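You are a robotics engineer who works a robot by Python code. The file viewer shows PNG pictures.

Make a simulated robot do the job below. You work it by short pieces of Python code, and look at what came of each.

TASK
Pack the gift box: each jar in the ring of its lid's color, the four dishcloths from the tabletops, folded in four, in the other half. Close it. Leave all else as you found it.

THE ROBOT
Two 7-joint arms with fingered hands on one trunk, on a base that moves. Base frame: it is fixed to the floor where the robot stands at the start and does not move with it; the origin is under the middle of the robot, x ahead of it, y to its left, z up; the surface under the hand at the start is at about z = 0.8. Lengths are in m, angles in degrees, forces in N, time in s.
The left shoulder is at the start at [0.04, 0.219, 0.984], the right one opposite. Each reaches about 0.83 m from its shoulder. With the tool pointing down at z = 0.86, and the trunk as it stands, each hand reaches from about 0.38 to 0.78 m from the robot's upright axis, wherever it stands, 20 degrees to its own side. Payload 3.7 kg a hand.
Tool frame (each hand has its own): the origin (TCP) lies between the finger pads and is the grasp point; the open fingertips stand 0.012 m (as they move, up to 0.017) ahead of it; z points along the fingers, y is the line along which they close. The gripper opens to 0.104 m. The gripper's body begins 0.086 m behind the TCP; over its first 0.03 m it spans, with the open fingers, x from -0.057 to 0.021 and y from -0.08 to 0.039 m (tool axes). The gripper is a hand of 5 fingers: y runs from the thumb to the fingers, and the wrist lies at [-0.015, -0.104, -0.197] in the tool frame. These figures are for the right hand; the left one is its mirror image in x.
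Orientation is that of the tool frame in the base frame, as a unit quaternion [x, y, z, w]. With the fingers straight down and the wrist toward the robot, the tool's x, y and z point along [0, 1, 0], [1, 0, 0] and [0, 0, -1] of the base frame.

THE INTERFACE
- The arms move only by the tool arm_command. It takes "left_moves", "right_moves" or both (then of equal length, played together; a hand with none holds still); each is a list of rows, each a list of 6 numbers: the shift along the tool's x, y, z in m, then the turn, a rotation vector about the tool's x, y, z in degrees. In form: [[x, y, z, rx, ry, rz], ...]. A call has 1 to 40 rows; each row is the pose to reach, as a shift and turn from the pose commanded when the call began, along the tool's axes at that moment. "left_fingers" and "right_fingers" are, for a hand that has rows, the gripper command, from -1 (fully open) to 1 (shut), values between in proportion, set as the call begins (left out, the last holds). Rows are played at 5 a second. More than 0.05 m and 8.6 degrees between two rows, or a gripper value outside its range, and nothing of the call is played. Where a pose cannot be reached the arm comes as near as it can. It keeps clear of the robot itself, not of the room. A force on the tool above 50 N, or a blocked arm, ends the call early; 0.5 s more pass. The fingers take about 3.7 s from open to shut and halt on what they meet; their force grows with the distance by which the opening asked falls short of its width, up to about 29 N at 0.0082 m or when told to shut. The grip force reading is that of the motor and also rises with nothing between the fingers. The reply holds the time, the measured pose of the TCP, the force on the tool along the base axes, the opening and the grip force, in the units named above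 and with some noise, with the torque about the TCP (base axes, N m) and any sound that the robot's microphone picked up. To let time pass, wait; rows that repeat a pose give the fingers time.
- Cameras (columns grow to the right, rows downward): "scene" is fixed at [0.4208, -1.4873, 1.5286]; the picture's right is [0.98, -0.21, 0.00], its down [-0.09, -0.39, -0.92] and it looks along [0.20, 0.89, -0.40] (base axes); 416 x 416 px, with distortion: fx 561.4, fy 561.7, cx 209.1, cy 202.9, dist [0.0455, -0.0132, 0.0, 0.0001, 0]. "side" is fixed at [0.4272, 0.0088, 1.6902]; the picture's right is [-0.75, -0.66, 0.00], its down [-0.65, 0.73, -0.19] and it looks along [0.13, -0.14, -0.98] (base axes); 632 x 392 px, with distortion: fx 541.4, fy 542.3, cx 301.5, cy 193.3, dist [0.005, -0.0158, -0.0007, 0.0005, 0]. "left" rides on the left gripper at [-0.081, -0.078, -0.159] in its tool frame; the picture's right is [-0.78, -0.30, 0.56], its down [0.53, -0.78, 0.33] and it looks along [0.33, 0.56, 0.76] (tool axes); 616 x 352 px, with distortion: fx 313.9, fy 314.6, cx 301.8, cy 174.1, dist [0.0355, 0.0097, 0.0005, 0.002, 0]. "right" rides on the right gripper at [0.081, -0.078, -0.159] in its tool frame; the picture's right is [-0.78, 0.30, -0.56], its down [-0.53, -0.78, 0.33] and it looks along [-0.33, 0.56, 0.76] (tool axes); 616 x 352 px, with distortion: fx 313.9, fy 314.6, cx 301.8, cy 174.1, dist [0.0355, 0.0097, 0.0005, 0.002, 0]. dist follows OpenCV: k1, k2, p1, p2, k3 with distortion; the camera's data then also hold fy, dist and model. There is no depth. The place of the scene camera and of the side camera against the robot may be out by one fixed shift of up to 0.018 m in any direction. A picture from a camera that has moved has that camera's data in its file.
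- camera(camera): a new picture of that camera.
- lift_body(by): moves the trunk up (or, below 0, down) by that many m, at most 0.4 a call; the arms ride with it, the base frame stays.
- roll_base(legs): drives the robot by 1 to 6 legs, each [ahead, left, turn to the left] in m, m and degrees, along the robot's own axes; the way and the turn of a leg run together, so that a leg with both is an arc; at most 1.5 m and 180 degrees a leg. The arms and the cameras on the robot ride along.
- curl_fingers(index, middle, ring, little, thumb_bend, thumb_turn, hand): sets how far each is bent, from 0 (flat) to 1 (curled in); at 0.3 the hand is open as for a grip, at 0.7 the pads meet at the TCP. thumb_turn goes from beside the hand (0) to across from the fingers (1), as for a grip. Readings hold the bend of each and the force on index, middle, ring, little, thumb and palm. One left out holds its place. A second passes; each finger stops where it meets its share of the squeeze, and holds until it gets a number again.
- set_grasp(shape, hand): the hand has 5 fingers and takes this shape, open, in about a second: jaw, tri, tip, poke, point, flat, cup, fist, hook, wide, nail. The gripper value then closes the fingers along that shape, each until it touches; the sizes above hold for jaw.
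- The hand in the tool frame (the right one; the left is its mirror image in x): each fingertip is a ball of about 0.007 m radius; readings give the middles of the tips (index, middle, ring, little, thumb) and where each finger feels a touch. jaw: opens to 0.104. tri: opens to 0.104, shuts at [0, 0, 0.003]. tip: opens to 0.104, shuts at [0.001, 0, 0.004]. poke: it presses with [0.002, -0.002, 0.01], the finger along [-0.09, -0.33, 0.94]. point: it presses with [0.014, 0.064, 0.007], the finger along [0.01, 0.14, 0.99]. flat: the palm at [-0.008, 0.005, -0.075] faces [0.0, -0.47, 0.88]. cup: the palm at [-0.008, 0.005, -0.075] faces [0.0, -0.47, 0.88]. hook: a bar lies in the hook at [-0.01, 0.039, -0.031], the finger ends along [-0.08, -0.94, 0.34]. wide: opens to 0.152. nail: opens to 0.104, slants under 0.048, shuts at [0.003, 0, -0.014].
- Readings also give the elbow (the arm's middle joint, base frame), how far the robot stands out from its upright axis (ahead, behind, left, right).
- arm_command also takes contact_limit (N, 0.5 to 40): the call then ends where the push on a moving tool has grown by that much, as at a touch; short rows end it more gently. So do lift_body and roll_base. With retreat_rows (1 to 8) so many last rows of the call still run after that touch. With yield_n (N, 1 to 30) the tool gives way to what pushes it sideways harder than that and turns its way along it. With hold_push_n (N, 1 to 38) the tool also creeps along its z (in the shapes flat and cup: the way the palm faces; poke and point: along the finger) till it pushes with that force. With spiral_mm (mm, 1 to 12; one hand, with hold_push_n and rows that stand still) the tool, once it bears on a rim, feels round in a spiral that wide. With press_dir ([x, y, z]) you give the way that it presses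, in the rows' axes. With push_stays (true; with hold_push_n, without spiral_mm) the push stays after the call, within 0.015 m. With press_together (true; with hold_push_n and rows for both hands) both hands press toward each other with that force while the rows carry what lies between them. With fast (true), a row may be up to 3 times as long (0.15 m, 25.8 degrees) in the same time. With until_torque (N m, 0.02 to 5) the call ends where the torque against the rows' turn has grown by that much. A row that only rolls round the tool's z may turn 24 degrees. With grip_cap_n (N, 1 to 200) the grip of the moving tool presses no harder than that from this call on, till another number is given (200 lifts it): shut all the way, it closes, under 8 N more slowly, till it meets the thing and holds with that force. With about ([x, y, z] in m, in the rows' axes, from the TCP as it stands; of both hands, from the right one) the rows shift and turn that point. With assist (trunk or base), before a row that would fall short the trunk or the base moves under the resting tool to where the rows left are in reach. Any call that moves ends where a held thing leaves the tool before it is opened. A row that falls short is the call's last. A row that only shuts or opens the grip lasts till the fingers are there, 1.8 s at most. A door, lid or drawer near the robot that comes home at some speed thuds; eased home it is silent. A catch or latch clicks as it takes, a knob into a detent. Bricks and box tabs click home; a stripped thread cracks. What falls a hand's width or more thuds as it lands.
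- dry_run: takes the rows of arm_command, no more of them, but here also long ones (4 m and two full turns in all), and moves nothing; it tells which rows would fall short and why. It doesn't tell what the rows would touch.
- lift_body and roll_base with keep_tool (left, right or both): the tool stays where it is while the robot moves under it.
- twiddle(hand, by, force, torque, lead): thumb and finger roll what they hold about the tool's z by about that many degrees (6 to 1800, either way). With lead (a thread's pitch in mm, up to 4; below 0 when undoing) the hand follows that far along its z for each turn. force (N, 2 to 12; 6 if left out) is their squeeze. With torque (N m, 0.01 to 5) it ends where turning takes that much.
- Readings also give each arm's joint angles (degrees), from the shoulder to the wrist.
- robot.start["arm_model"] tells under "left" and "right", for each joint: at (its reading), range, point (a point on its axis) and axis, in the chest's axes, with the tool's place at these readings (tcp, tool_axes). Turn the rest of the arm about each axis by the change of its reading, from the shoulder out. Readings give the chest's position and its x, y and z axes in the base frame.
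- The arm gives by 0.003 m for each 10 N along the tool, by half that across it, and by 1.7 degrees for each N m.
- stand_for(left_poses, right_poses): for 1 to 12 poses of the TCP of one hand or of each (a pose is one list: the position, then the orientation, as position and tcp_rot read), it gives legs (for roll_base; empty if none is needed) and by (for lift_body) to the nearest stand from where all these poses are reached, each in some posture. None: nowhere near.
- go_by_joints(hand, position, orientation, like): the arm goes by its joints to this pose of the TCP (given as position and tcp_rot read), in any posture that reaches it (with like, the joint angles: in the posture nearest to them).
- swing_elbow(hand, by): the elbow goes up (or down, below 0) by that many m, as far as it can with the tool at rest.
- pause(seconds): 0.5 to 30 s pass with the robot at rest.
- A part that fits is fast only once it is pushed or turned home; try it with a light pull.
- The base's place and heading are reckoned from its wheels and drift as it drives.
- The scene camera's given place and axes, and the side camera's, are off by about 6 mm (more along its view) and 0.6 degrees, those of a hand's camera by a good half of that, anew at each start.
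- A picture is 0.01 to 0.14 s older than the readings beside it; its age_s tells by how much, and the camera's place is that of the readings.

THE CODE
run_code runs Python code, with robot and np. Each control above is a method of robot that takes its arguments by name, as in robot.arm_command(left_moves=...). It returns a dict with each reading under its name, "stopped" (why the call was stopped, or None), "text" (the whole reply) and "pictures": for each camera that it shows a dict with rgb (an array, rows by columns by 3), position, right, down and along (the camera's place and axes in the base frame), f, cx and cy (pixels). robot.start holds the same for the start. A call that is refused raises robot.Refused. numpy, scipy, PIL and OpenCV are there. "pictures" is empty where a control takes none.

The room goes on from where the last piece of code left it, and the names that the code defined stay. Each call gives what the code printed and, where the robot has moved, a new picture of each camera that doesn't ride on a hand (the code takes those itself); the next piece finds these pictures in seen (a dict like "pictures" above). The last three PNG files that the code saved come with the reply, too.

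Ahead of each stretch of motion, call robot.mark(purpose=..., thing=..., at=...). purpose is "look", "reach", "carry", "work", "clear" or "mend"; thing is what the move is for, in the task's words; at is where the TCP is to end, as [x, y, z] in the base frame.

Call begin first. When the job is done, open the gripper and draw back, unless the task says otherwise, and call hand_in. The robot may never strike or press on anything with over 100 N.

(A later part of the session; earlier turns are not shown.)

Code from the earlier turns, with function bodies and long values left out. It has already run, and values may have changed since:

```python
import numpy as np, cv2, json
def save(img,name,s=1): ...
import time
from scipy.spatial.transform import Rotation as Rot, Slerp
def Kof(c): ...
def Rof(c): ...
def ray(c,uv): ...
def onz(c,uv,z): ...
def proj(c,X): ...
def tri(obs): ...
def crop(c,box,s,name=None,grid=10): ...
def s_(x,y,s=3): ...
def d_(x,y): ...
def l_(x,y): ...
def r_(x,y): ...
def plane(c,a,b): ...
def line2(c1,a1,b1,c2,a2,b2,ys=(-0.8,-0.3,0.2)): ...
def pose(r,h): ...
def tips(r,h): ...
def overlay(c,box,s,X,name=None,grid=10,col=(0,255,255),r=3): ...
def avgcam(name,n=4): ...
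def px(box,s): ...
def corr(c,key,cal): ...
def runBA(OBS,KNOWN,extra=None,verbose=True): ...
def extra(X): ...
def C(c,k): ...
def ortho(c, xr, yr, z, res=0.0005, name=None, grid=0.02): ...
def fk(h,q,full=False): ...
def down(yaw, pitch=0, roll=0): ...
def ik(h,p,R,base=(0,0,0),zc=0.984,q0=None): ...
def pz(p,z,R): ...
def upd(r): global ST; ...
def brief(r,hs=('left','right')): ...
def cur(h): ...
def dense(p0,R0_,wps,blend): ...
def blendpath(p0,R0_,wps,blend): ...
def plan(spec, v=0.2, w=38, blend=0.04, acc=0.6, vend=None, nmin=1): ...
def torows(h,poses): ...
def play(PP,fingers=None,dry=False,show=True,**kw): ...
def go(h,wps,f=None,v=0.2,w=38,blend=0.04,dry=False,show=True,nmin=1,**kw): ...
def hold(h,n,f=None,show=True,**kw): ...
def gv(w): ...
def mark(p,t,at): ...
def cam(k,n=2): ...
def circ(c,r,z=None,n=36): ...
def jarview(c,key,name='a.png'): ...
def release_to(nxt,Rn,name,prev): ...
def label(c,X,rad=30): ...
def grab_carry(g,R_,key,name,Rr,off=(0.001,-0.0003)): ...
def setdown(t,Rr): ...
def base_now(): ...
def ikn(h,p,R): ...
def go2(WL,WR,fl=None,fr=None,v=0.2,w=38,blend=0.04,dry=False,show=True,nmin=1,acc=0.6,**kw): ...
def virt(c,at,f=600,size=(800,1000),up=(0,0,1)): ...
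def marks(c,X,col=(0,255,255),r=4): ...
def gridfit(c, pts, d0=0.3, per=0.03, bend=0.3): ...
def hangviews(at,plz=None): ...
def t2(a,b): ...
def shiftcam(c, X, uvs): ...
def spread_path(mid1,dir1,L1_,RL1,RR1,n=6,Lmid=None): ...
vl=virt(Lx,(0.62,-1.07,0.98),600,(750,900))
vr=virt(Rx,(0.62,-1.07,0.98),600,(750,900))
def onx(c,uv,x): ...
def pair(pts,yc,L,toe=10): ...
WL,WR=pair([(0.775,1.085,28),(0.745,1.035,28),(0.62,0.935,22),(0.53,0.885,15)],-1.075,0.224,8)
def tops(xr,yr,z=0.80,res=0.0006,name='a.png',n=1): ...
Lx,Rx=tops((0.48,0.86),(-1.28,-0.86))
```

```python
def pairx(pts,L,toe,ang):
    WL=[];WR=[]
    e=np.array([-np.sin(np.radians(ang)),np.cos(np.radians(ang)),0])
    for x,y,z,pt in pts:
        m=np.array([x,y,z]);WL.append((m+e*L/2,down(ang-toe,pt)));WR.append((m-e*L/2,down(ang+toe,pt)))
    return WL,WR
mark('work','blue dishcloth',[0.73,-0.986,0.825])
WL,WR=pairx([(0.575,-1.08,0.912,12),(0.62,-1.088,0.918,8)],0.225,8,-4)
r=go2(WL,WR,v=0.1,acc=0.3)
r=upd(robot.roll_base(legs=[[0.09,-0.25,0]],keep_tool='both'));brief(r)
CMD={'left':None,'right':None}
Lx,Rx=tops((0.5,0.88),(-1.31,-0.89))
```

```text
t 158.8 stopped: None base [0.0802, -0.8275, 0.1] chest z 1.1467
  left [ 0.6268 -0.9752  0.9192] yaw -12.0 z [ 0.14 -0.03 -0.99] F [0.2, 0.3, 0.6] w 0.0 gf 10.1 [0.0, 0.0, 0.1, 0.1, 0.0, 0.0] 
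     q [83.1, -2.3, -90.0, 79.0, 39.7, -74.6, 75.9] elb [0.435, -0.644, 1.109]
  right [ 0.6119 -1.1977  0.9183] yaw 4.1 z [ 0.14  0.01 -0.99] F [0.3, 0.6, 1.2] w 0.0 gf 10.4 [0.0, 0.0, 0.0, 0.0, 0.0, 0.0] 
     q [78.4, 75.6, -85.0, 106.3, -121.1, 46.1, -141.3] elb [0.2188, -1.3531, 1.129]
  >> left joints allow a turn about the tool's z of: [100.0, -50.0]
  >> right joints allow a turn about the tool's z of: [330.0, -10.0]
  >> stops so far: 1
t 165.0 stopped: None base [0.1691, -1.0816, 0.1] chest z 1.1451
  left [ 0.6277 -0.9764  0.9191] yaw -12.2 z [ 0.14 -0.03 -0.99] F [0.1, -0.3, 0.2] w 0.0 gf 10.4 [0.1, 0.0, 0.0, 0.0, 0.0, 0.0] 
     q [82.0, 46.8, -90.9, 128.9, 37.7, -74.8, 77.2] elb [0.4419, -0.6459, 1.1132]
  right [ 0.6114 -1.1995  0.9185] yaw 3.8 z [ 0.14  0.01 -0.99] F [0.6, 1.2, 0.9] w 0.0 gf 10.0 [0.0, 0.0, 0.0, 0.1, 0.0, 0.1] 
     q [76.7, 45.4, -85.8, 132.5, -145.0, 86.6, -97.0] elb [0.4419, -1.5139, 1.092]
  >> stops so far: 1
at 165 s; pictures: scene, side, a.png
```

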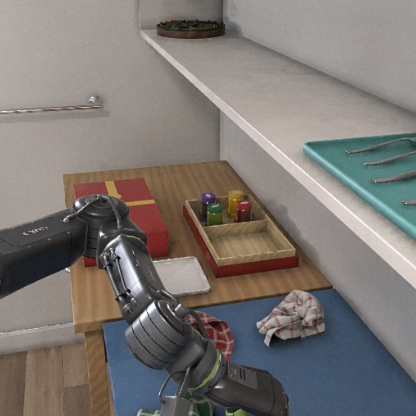

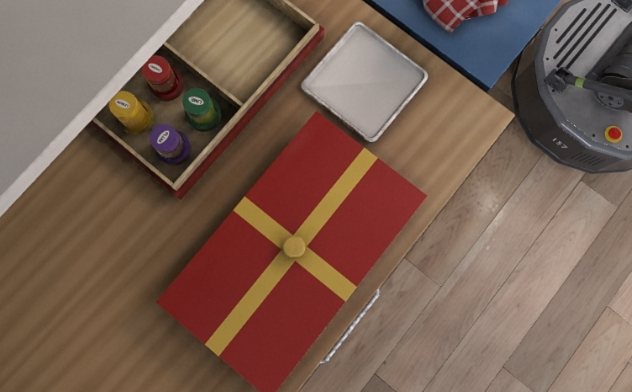

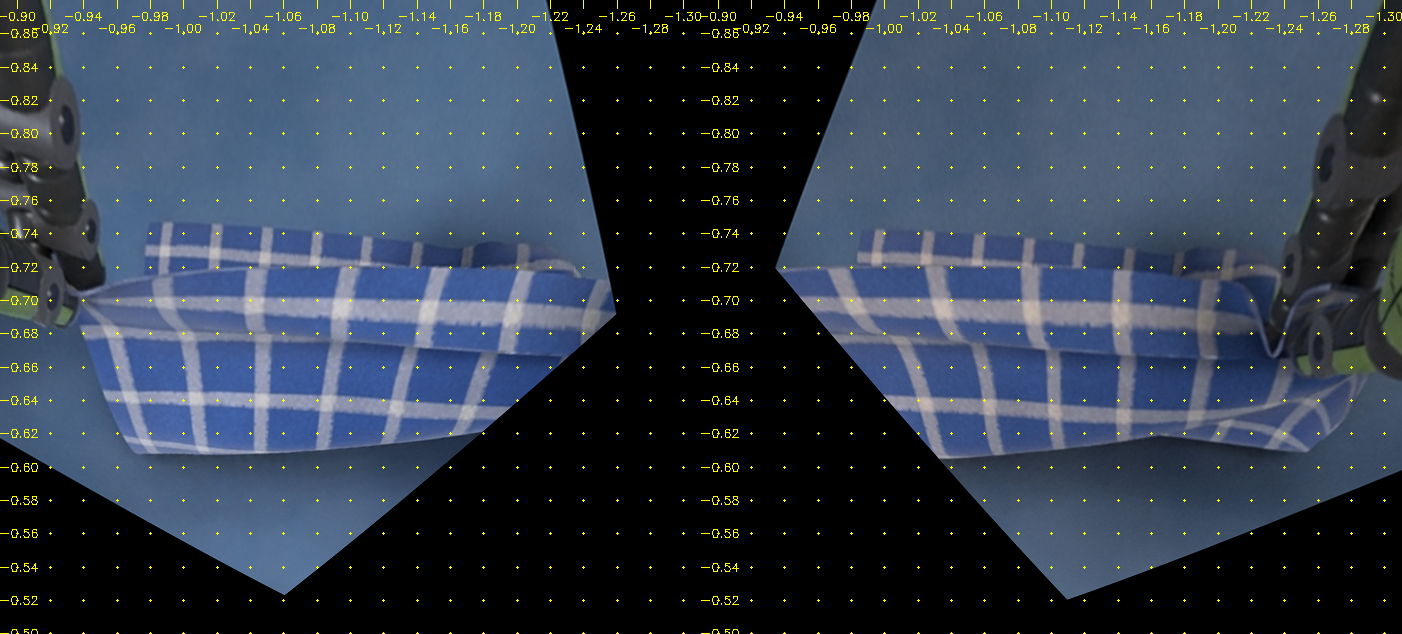

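```python
WL,WR=pairx([(0.68,-1.099,0.885,2),(0.716,-1.103,0.826,-4)],0.228,8,-6.5)
go2(WL,WR,dry=True)
r=go2(WL,WR,v=0.09,acc=0.3)
Lx,Rx=tops((0.5,0.84),(-1.31,-0.89),0.81)
save(np.vstack([Lx['rgb'],Rx['rgb']]),'b.png',2)
```

```text
6 every row is in reach
left fingertips at the last pose, as now bent (base frame): [[0.729, -0.996, 0.822], [0.733, -0.98, 0.822], [0.735, -0.964, 0.826], [0.742, -0.951, 0.838], [0.721, -0.986, 0.823]]
right fingertips at the last pose, as now bent (base frame): [[0.707, -1.211, 0.821], [0.706, -1.228, 0.821], [0.704, -1.244, 0.826], [0.707, -1.26, 0.838], [0.694, -1.219, 0.823]]
t 171.1 stopped: None base [0.1691, -1.0816, 0.1] chest z 1.1452
  left [ 0.7291 -0.9906  0.8265] yaw -14.7 z [-0.07  0.02 -1.  ] F [-0.3, -0.6, 0.6] w 0.0 gf 10.4 [0.1, 0.0, 0.1, 0.0, 0.0, 0.0] 
     q [78.1, 32.2, -94.1, 91.8, 51.8, -58.9, 56.3] elb [0.4852, -0.7109, 1.0869]
  right [ 0.7027 -1.2163  0.8262] yaw 1.7 z [-0.07  0.   -1.  ] F [0.4, 1.6, 1.3] w 0.0 gf 10.3 [0.1, 0.0, 0.0, 0.0, 0.1, 0.1] 
     q [72.3, 38.5, -87.7, 100.9, -135.9, 69.5, -111.6] elb [0.4602, -1.4839, 1.0681]
  >> left joints allow a turn about the tool's z of: [100.0, -120.0]
  >> right joints allow a turn about the tool's z of: [140.0, -40.0]
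  >> stops so far: 1
at 171 s; pictures: scene, side, a.png, b.png
```

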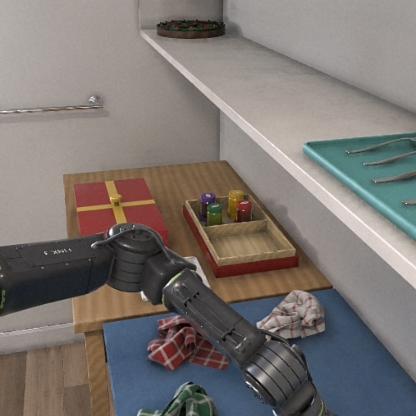

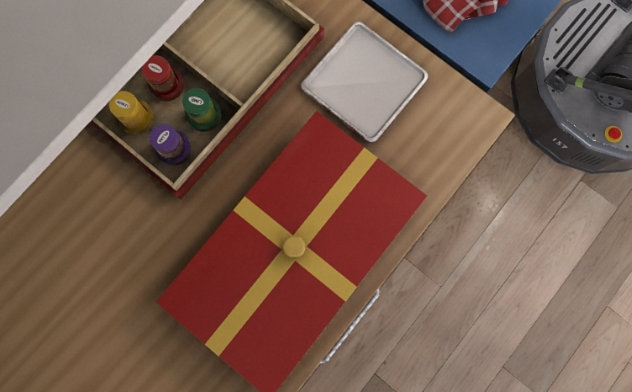

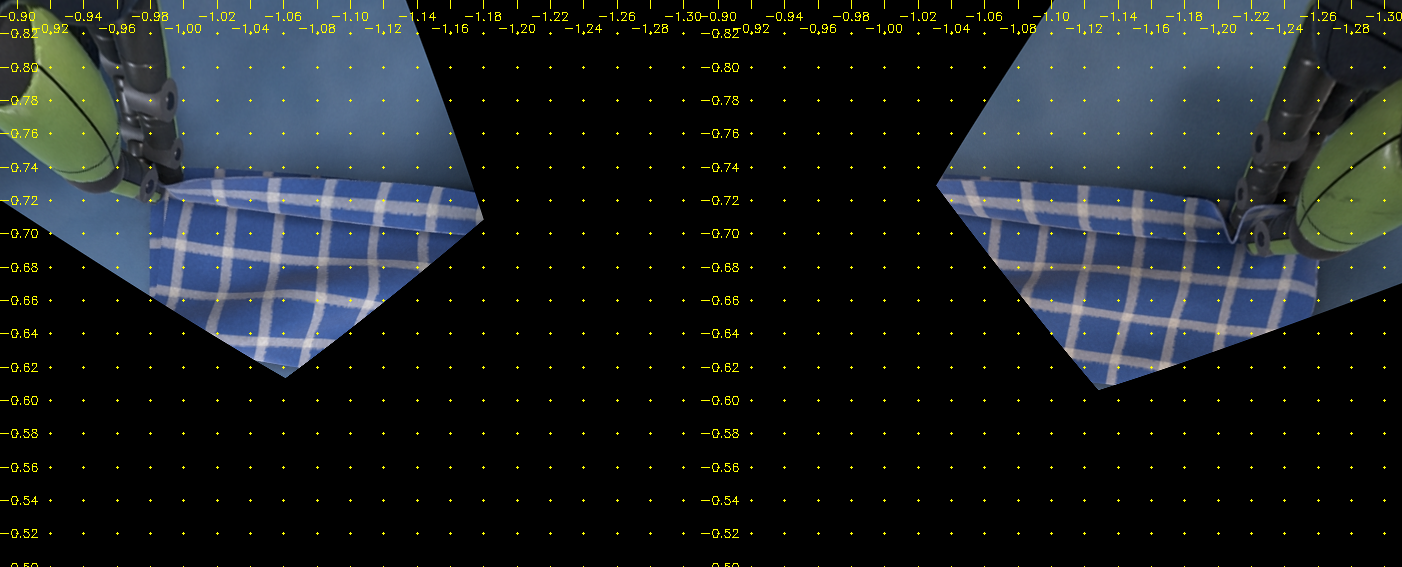

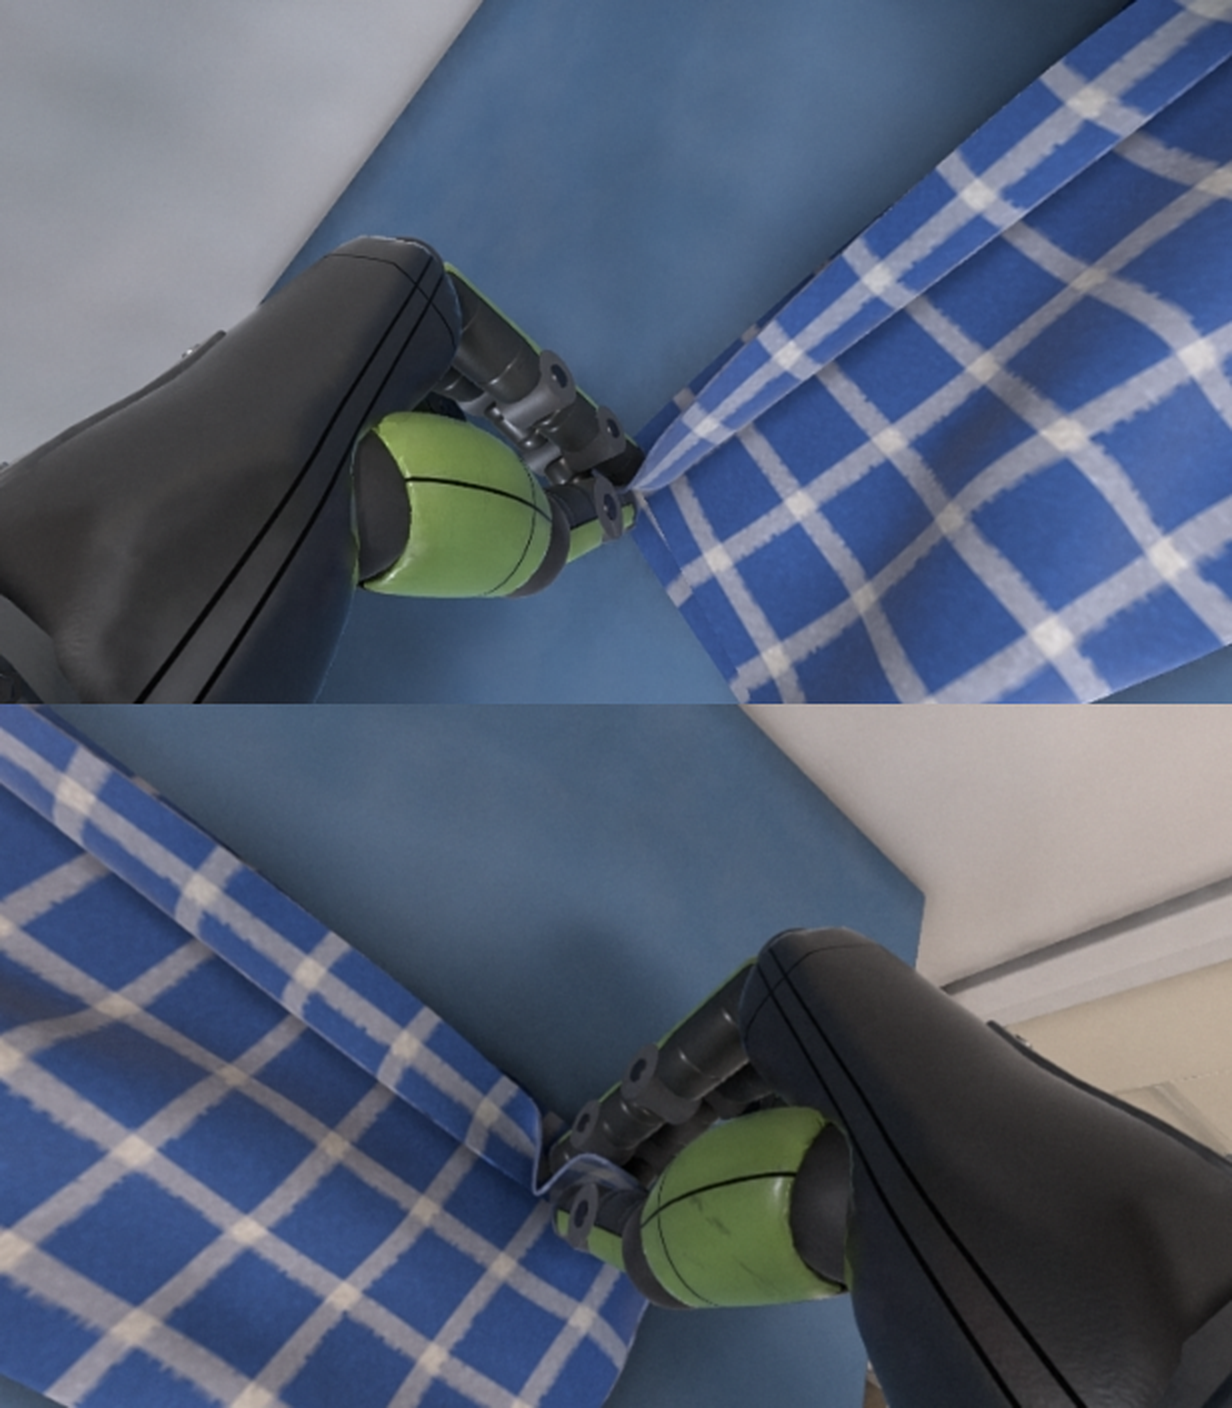

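```python
pl,Rl=cur('left');pr,Rr=cur('right')
mark('clear','blue dishcloth',pl+[0,0,0.06])
r=hold(['left','right'],2,f=gv(0.04),show=False)
mark('reach','blue dishcloth',[0.68,-0.99,0.82])
WL=[(pl+[0.004,0,0.06],Rl),((0.68,-0.975,0.92),down(-92))]
WR=[(pr+[0.004,0,0.06],Rr),((0.64,-1.33,1.0),down(5,0))]
go2(WL,WR,dry=True)
r=go2(WL,WR,fl=gv(0.05),blend=0.02,w=42)
Lx,Rx=tops((0.54,0.82),(-1.30,-0.92),0.803,0.0005)
save(np.vstack([Lx['rgb'],Rx['rgb']]),'b.png',2)
```

```text
14 every row is in reach
left fingertips at the last pose, as now bent (base frame): [[0.673, -1.003, 0.916], [0.69, -1.003, 0.916], [0.706, -1.005, 0.92], [0.722, -1.007, 0.932], [0.681, -0.948, 0.917]]
right fingertips at the last pose, as now bent (base frame): [[0.666, -1.322, 0.996], [0.669, -1.339, 0.996], [0.67, -1.355, 1.0], [0.674, -1.371, 1.012], [0.612, -1.333, 0.997]]
t 176.4 stopped: None base [0.1691, -1.0816, 0.1] chest z 1.1456
  left [ 0.6801 -0.9769  0.9205] yaw -91.9 z [ 0. -0. -1.] F [-0.3, 3.0, 2.2] w 0.0482 gf 0.2 [0.1, 0.1, 0.0, 0.1, 0.0, 0.0] 
     q [80.2, 38.1, -79.6, 83.0, 110.3, -69.0, -52.7] elb [0.4711, -0.6832, 1.105]
  right [ 0.6394 -1.3305  1.    ] yaw 4.9 z [-0.  0. -1.] F [0.2, 0.1, 1.1] w 0.0406 gf 0.0 [0.0, 0.2, 0.0, 0.0, 0.0, 0.0] 
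     q [87.1, 65.9, -75.7, 122.1, -113.7, 76.9, -127.8] elb [0.3592, -1.583, 1.144]
  >> left joints allow a turn about the tool's z of: [120.0, -210.0]
  >> right joints allow a turn about the tool's z of: [320.0, -30.0]
  >> stops so far: 1
at 176 s; pictures: scene, side, a.png, b.png
```

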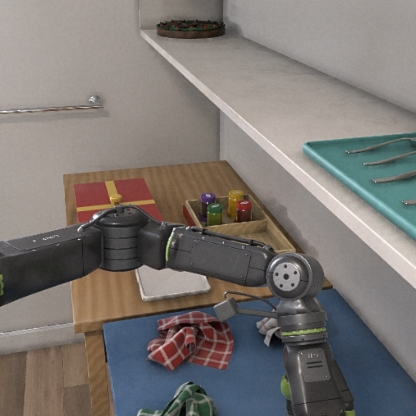

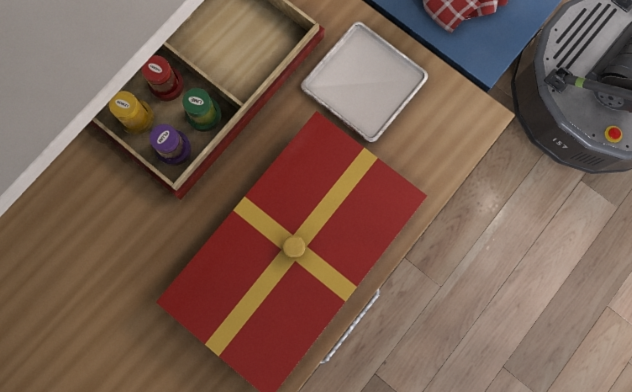

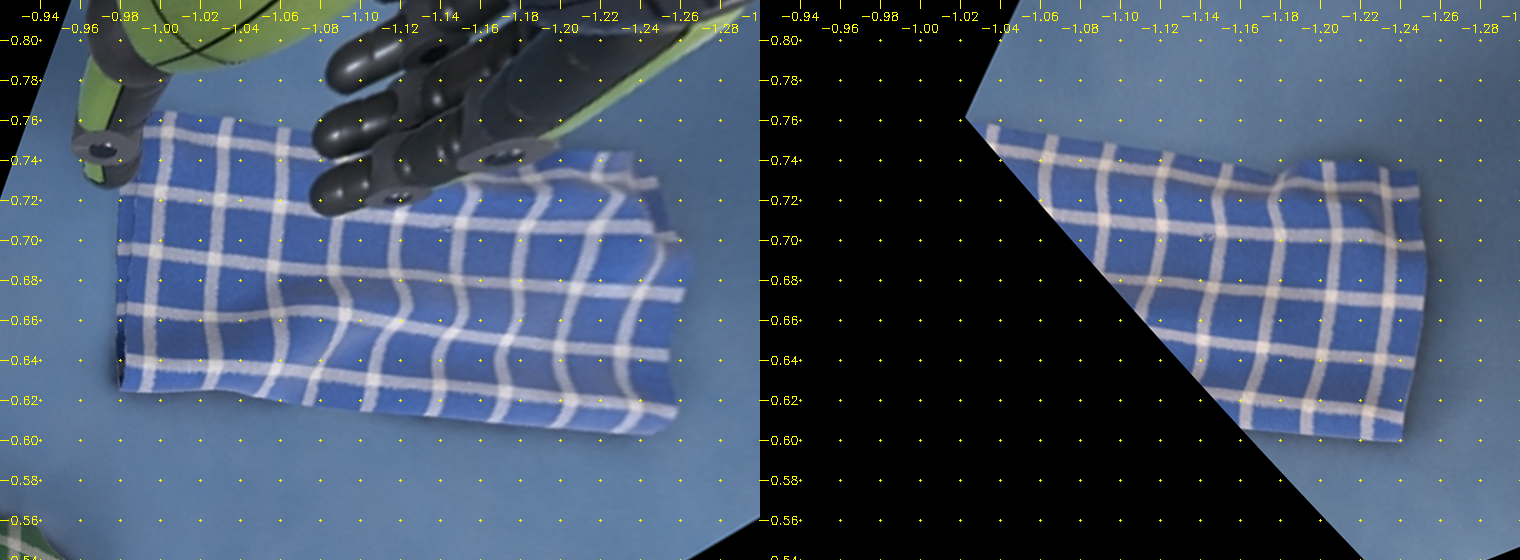

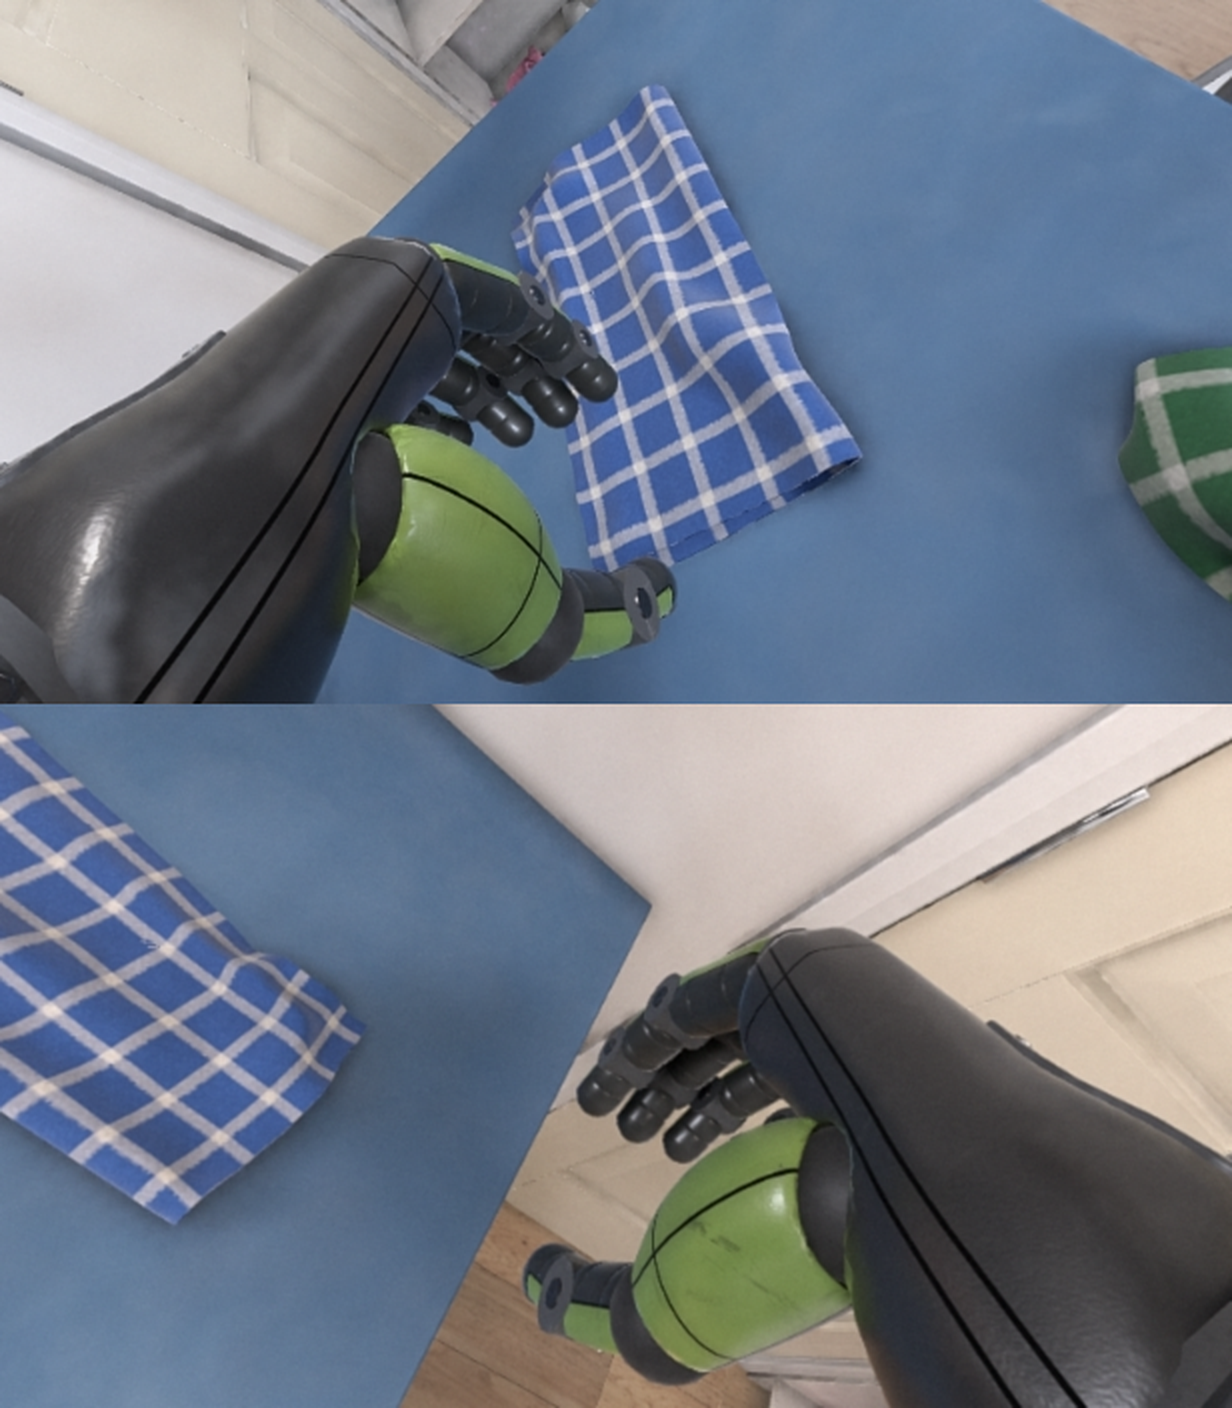

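```python
def pinch(h,tp,R,op,push=3,cap=10,zs=0.80,name='a.png',hover=0.03):
    go(h,[((tp[0],tp[1],zs+hover+0.02),R),((tp[0],tp[1],zs+hover-0.006),R)],f=gv(op),v=0.1,blend=0.02,show=False)
    r=go(h,[((tp[0],tp[1],zs-0.004),R)],v=0.04,contact_limit=2.5,show=False)
    print('touch',r[h+'_position'],r['stopped'] and r['stopped'][:40],r[h+'_finger forces'],'\n',tips(r,h)[[0,1,4]])
    ca=cam(h,1)
    r=hold(h,8,f=1,hold_push_n=push,grip_cap_n=cap);CMD[h]=None
    print(r[h+'_fingertips'])
    cb=cam(h,1)
    box=(200,130,400,330) if h=='right' else (210,130,410,330)
    save(np.hstack([crop(ca,box,3.8,None,20),crop(cb,box,3.8,None,20)]),name);return r
Rl=down(-94,1)
mark('reach','blue dishcloth',[0.688,-0.999,0.812])
r=pinch('left',(0.688,-0.999),Rl,0.042)
```

```text
touch [0.6875, -1.0008, 0.8137] stopped in row 3 (left hand): the force  [0.0, 0.0, 0.0, 0.0, 0.5, 0.0] 
 [[ 0.6791 -1.028   0.8102]
 [ 0.6969 -1.0294  0.8109]
 [ 0.6902 -0.9724  0.809 ]]
t 183.0 stopped: None base [0.1691, -1.0816, 0.1] chest z 1.1449
  left [ 0.6883 -1.0006  0.8142] yaw -94.1 z [ 0.   -0.02 -1.  ] F [0.4, -0.3, 2.7] w 0.0 gf 10.0 [0.1, 0.1, 0.1, 0.1, 0.0, 0.0] 
     q [70.0, 31.3, -81.5, 72.8, 108.0, -62.1, -63.4] elb [0.478, -0.716, 1.052]
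  >> left joints allow a turn about the tool's z of: [80.0, -220.0]
  >> stops so far: 1
[[-0.0062, 0.0024, 0.004], [0.0108, 0.0025, 0.0033], [0.027, 0.0002, 0.0003], [0.0426, 0.001, -0.0119], [-0.0003, -0.0113, 0.0035]]
at 183 s; pictures: scene, side, a.png
```

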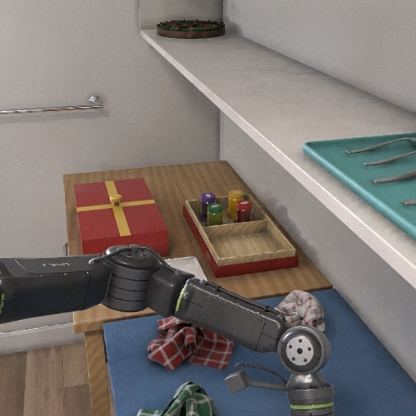

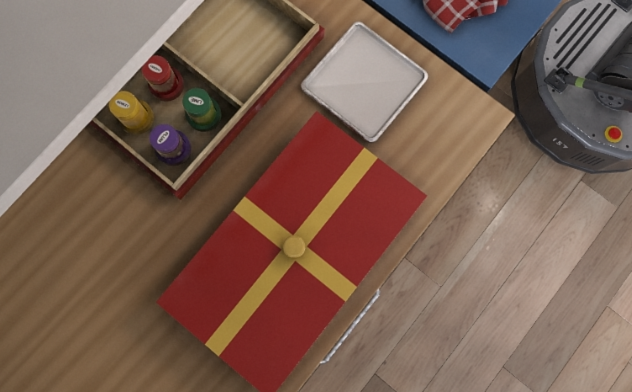

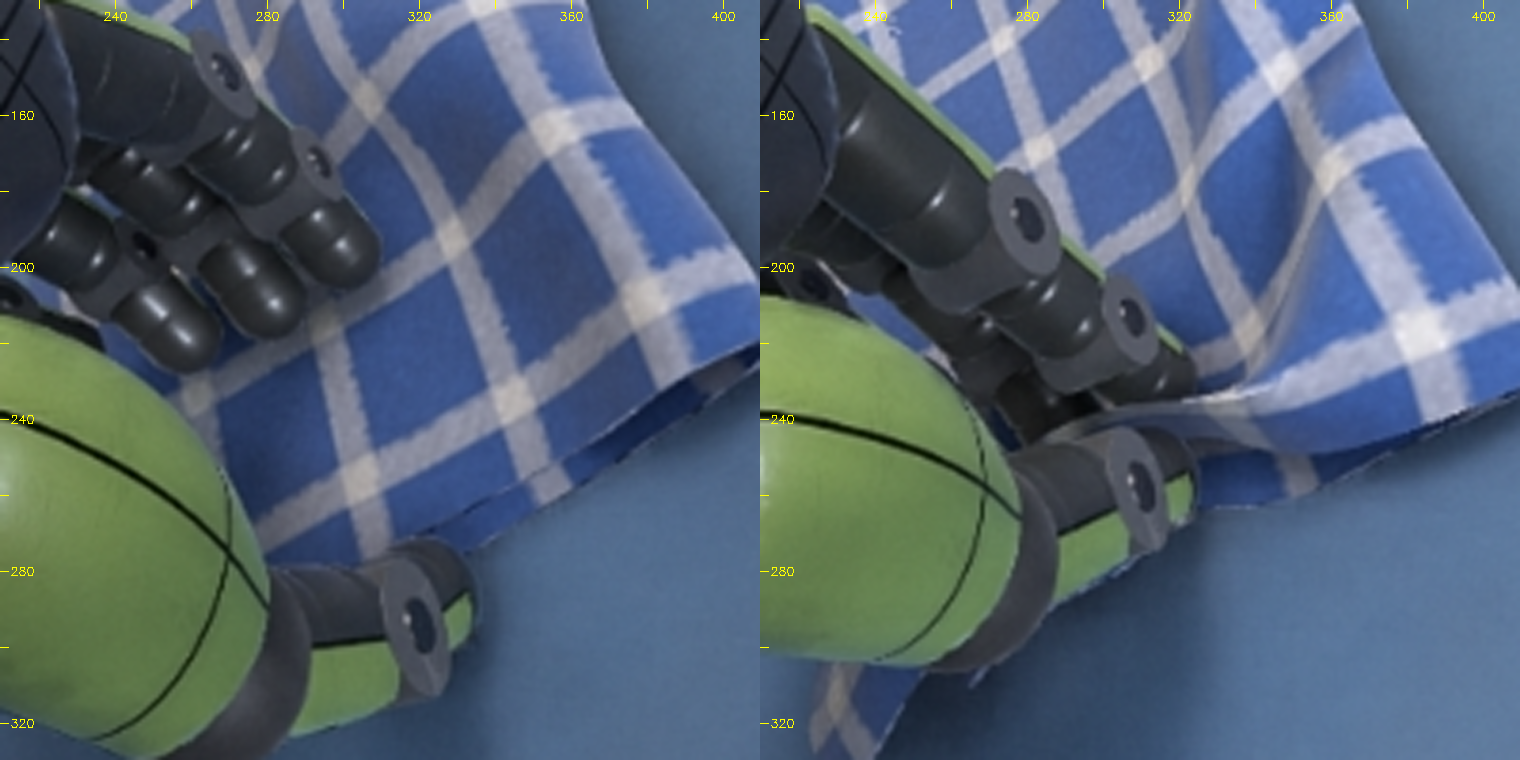

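```python
mark('work','blue dishcloth',[0.68,-1.2,0.83])
r=go('left',[((0.688,-1.006,0.85),Rl)],v=0.06)
Lx=cam('left',1);Rx=cam('right',1)
crop(Lx,(170,60,500,352),4,'a.png',20)
```

```text
t 184.5 stopped: None base [0.1691, -1.0816, 0.1] chest z 1.1449
  left [ 0.6877 -1.0058  0.8484] yaw -94.1 z [-0.   -0.02 -1.  ] F [-0.1, -0.1, -0.2] w 0.0 gf 9.8 [0.0, 0.1, 0.0, 0.0, 0.0, 0.0] 
     q [72.9, 31.8, -80.3, 75.6, 107.9, -64.4, -59.4] elb [0.481, -0.713, 1.0659]
  >> left joints allow a turn about the tool's z of: [110.0, -220.0]
  >> stops so far: 1
at 185 s; pictures: scene, side, a.png
```

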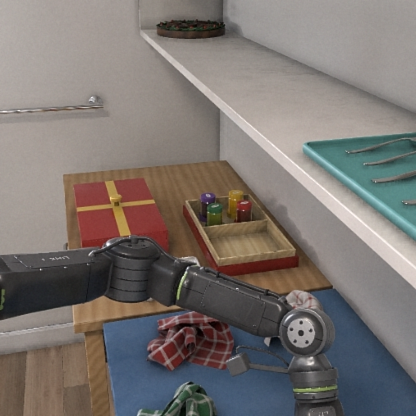

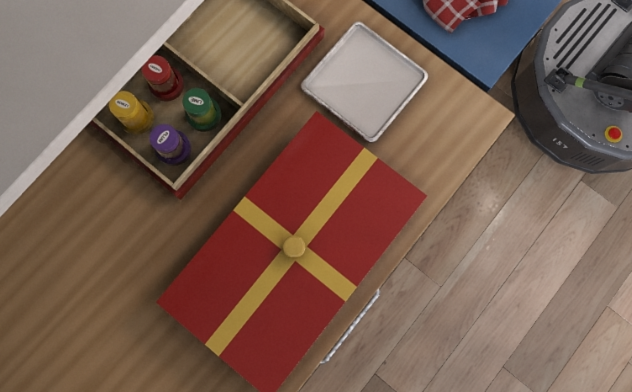

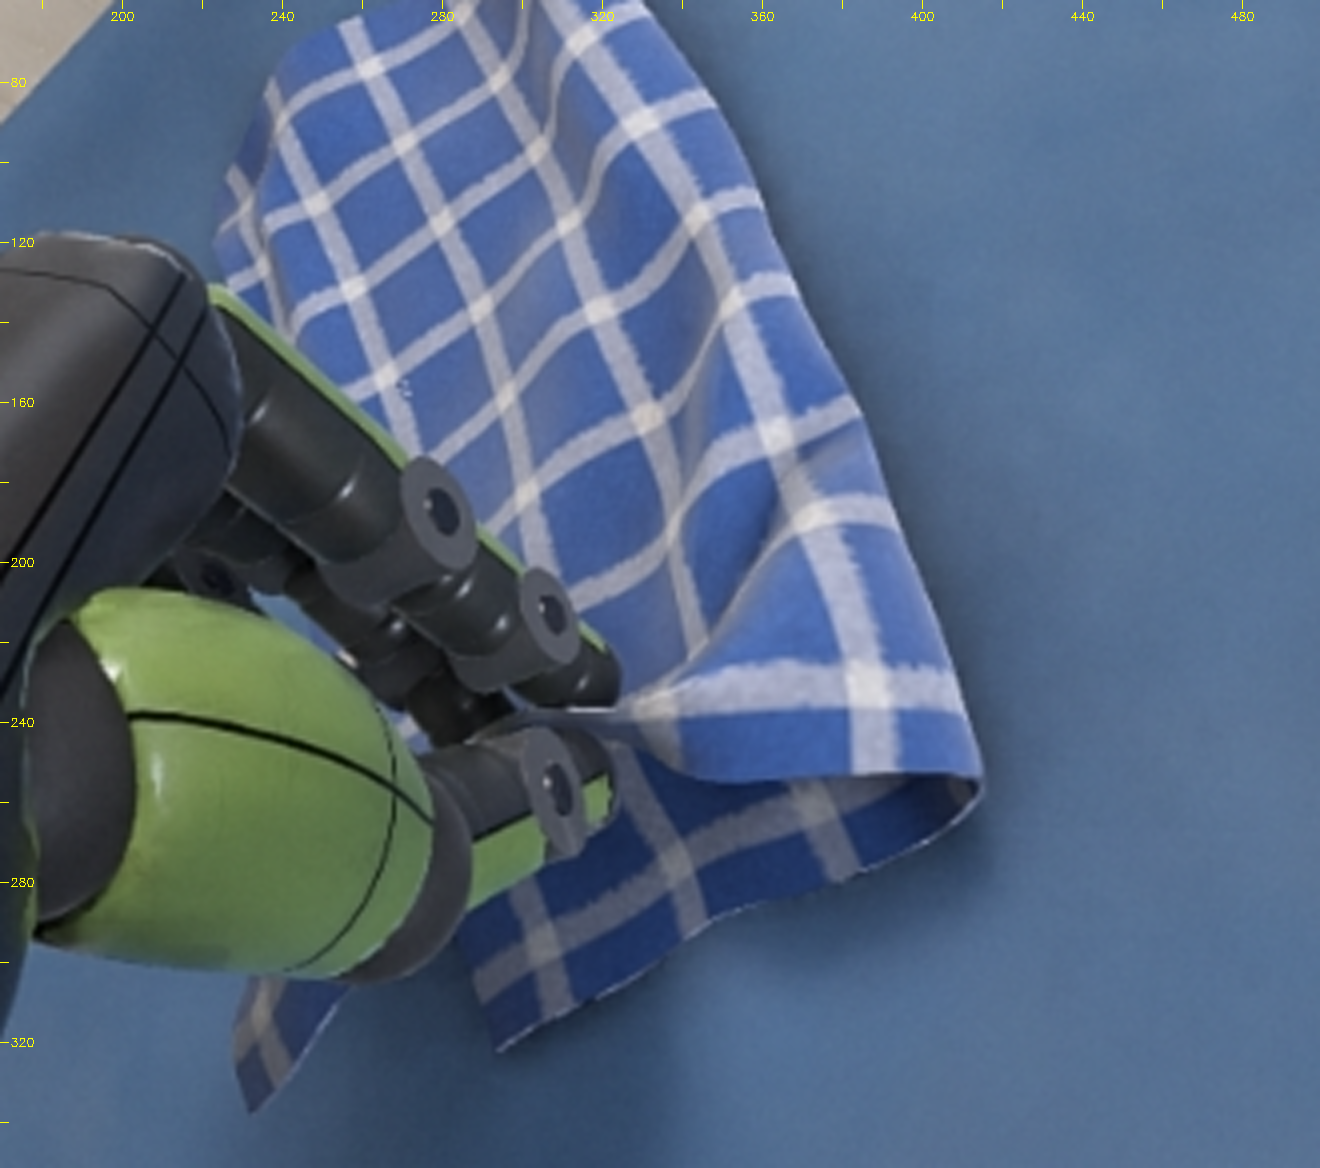

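```python
mark('mend','blue dishcloth',[0.688,-1.003,0.815])
Rl=down(-94,3)
r=go('left',[((0.688,-1.010,0.819),Rl)],v=0.06,show=False)
r=go('left',[((0.688,-1.003,0.821),Rl)],f=gv(0.048),nmin=6)
Lx=cam('left',1);Rx=cam('right',1)
crop(Lx,(170,60,500,352),4,'a.png',20)
save(np.hstack([ortho(Lx,(0.56,0.80),(-1.29,-0.93),0.803,0.0005),ortho(Rx,(0.56,0.80),(-1.29,-0.93),0.803,0.0005)]),'b.png')
```

```text
t 186.9 stopped: None base [0.1691, -1.0816, 0.1] chest z 1.1449
  left [ 0.6875 -1.0022  0.819 ] yaw -93.9 z [-0.01 -0.05 -1.  ] F [0.0, 0.0, 0.0] w 0.0475 gf 0.0 [0.0, 0.0, 0.0, 0.0, 0.1, 0.0] 
     q [68.8, 31.8, -79.1, 73.2, 108.2, -62.7, -63.7] elb [0.4751, -0.7132, 1.048]
  >> left joints allow a turn about the tool's z of: [100.0, -220.0]
  >> stops so far: 1
at 187 s; pictures: scene, side, a.png, b.png
```

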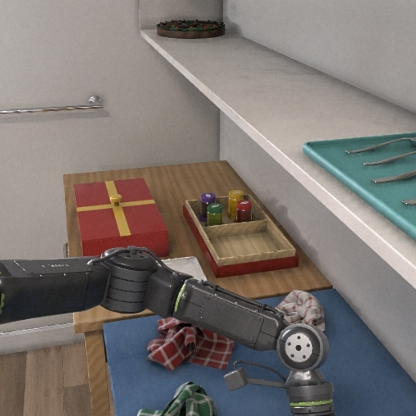

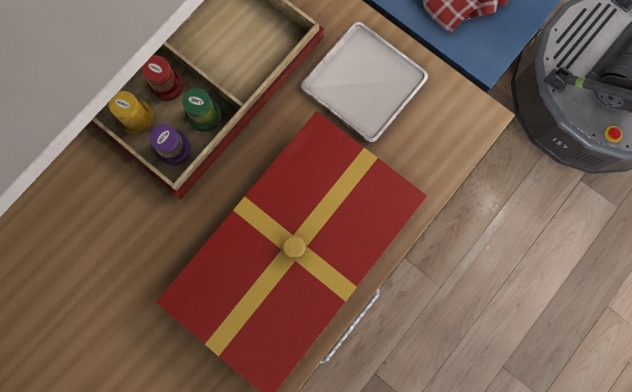

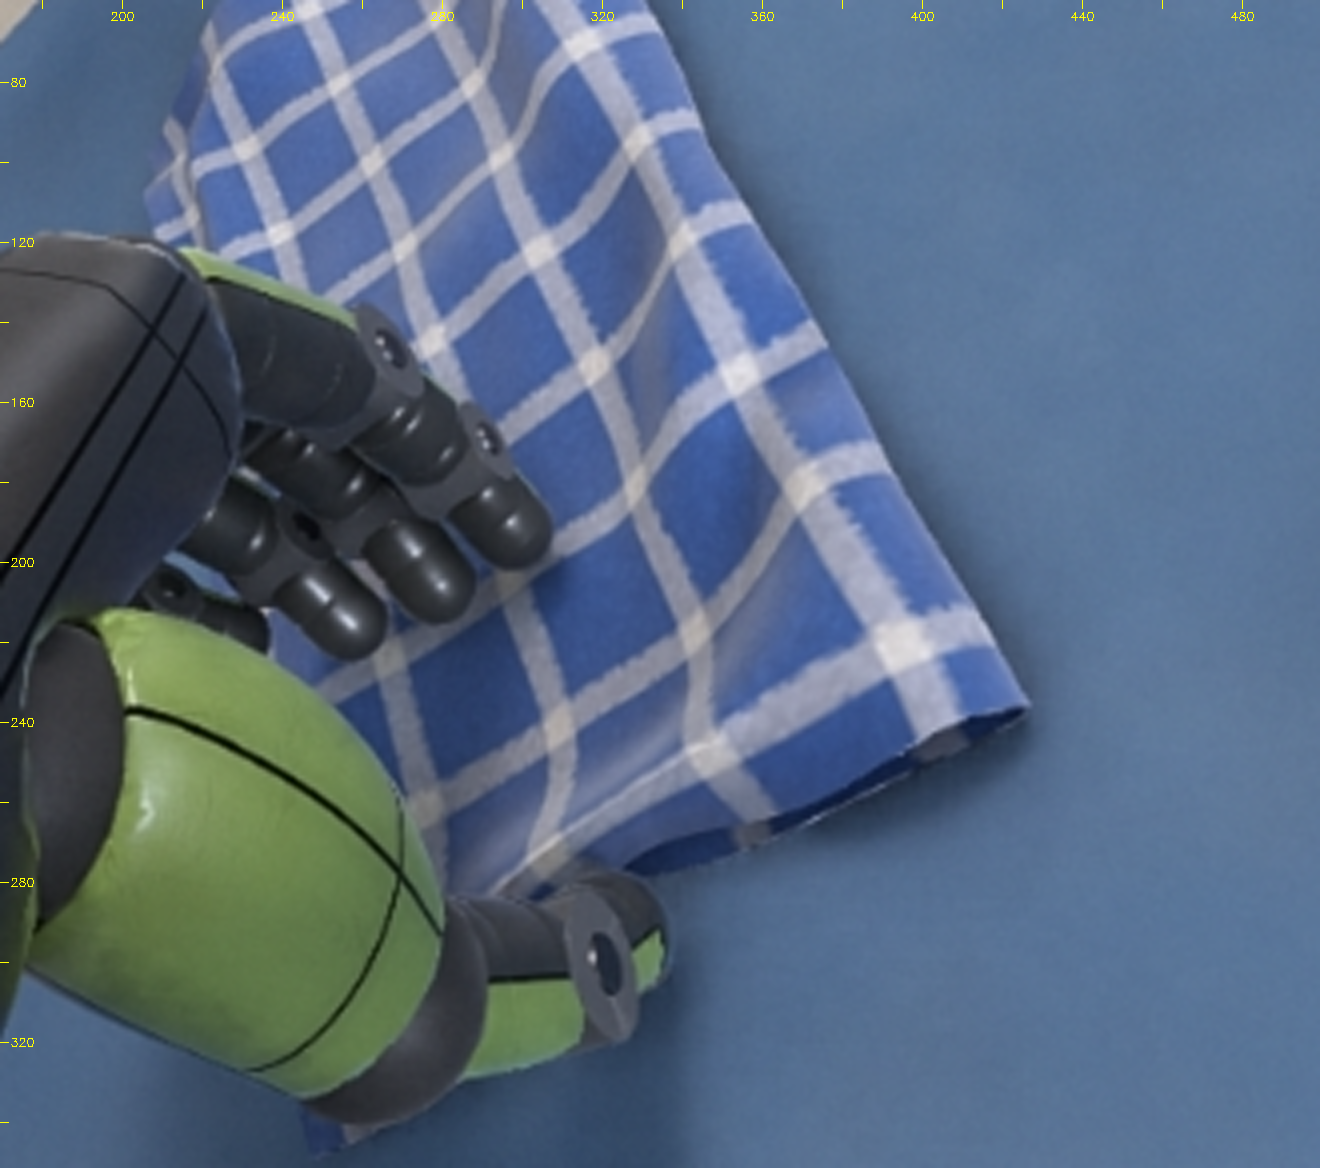

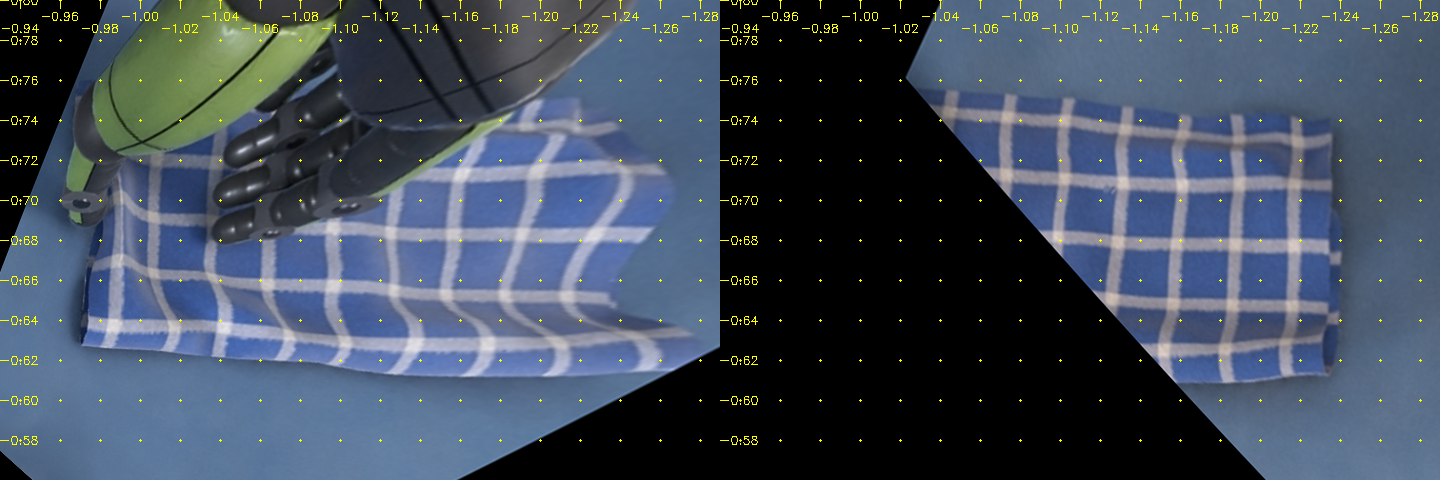

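```python
def plough(h,tp,yaw,op,p0=3,p1=11,push=5,cap=10,zs=0.802,name='a.png',approach=True,roll=0):
    R=down(yaw,p0,roll)
    if approach: go(h,[((tp[0],tp[1],zs+0.05),R),((tp[0],tp[1],zs+0.022),R)],f=gv(op),v=0.1,blend=0.02,show=False)
    else: go(h,[((tp[0],tp[1],cur(h)[0][2]),R)],v=0.05,show=False)
    r=go(h,[((tp[0],tp[1],zs-0.004),R)],v=0.04,contact_limit=push,show=False)
    print('touch',r[h+'_position'],r['stopped'] and r['stopped'][:40],r[h+'_wrist_force'],r[h+'_finger forces'],'\n',tips(r,h)[[0,1,4]])
    ca=cam(h,1)
    p,_=cur(h);n=int(np.ceil(op/0.028/0.2))+1
    sep=np.maximum(0.014,op+0.014-0.028*0.2*np.arange(1,n+1))
    k=(1/sep-1/(op+0.014))/(1/0.014-1/(op+0.014));k=0.5*k+0.5*np.minimum(1,np.arange(1,n+1)/(n-1))
    poses=[(p,down(yaw,p0+(p1-p0)*t,roll)) for t in k]
    r=play({h:poses},{h:1},hold_push_n=push,grip_cap_n=cap);CMD[h]=None
    print(r[h+'_fingertips'],'\n',tips(r,h)[[0,1,4]])
    cb=cam(h,1)
    box=(200,130,400,330) if h=='right' else (210,130,410,330)
    save(np.hstack([crop(ca,box,3.8,None,20),crop(cb,box,3.8,None,20)]),name);return r
r=plough('left',(0.688,-0.997),-93,0.048,approach=False)
```

```text
touch [0.6872, -0.9965, 0.8143] stopped in row 2 (left hand): the force  [0.2, 0.1, 0.8] [0.0, 0.0, 0.0, 0.0, 0.6, 0.1] 
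 [[ 0.68   -1.0273  0.8114]
 [ 0.696  -1.029   0.8125]
 [ 0.6881 -0.9651  0.8095]]
t 191.3 stopped: None base [0.1691, -1.0816, 0.1] chest z 1.1454
  left [ 0.6877 -0.9952  0.8164] yaw -92.9 z [-0.01 -0.19 -0.98] F [0.5, 3.3, 4.8] w 0.0 gf 9.8 [0.1, 0.1, 0.0, 0.0, 4.9, 0.1] 
     q [64.2, 34.1, -74.8, 71.3, 115.3, -61.5, -72.0] elb [0.4608, -0.7021, 1.0321]
  >> left joints allow a turn about the tool's z of: [100.0, -40.0]
  >> stops so far: 1
[[-0.0057, 0.0024, 0.0043], [0.011, 0.0012, 0.0052], [0.028, 0.0008, -0.0002], [0.0415, 0.0012, -0.012], [0.0002, -0.0125, 0.0045]] 
 [[ 0.6818 -0.9981  0.8127]
 [ 0.6986 -0.9979  0.8115]
 [ 0.6885 -0.9838  0.8096]]
at 191 s; pictures: scene, side, a.png
```

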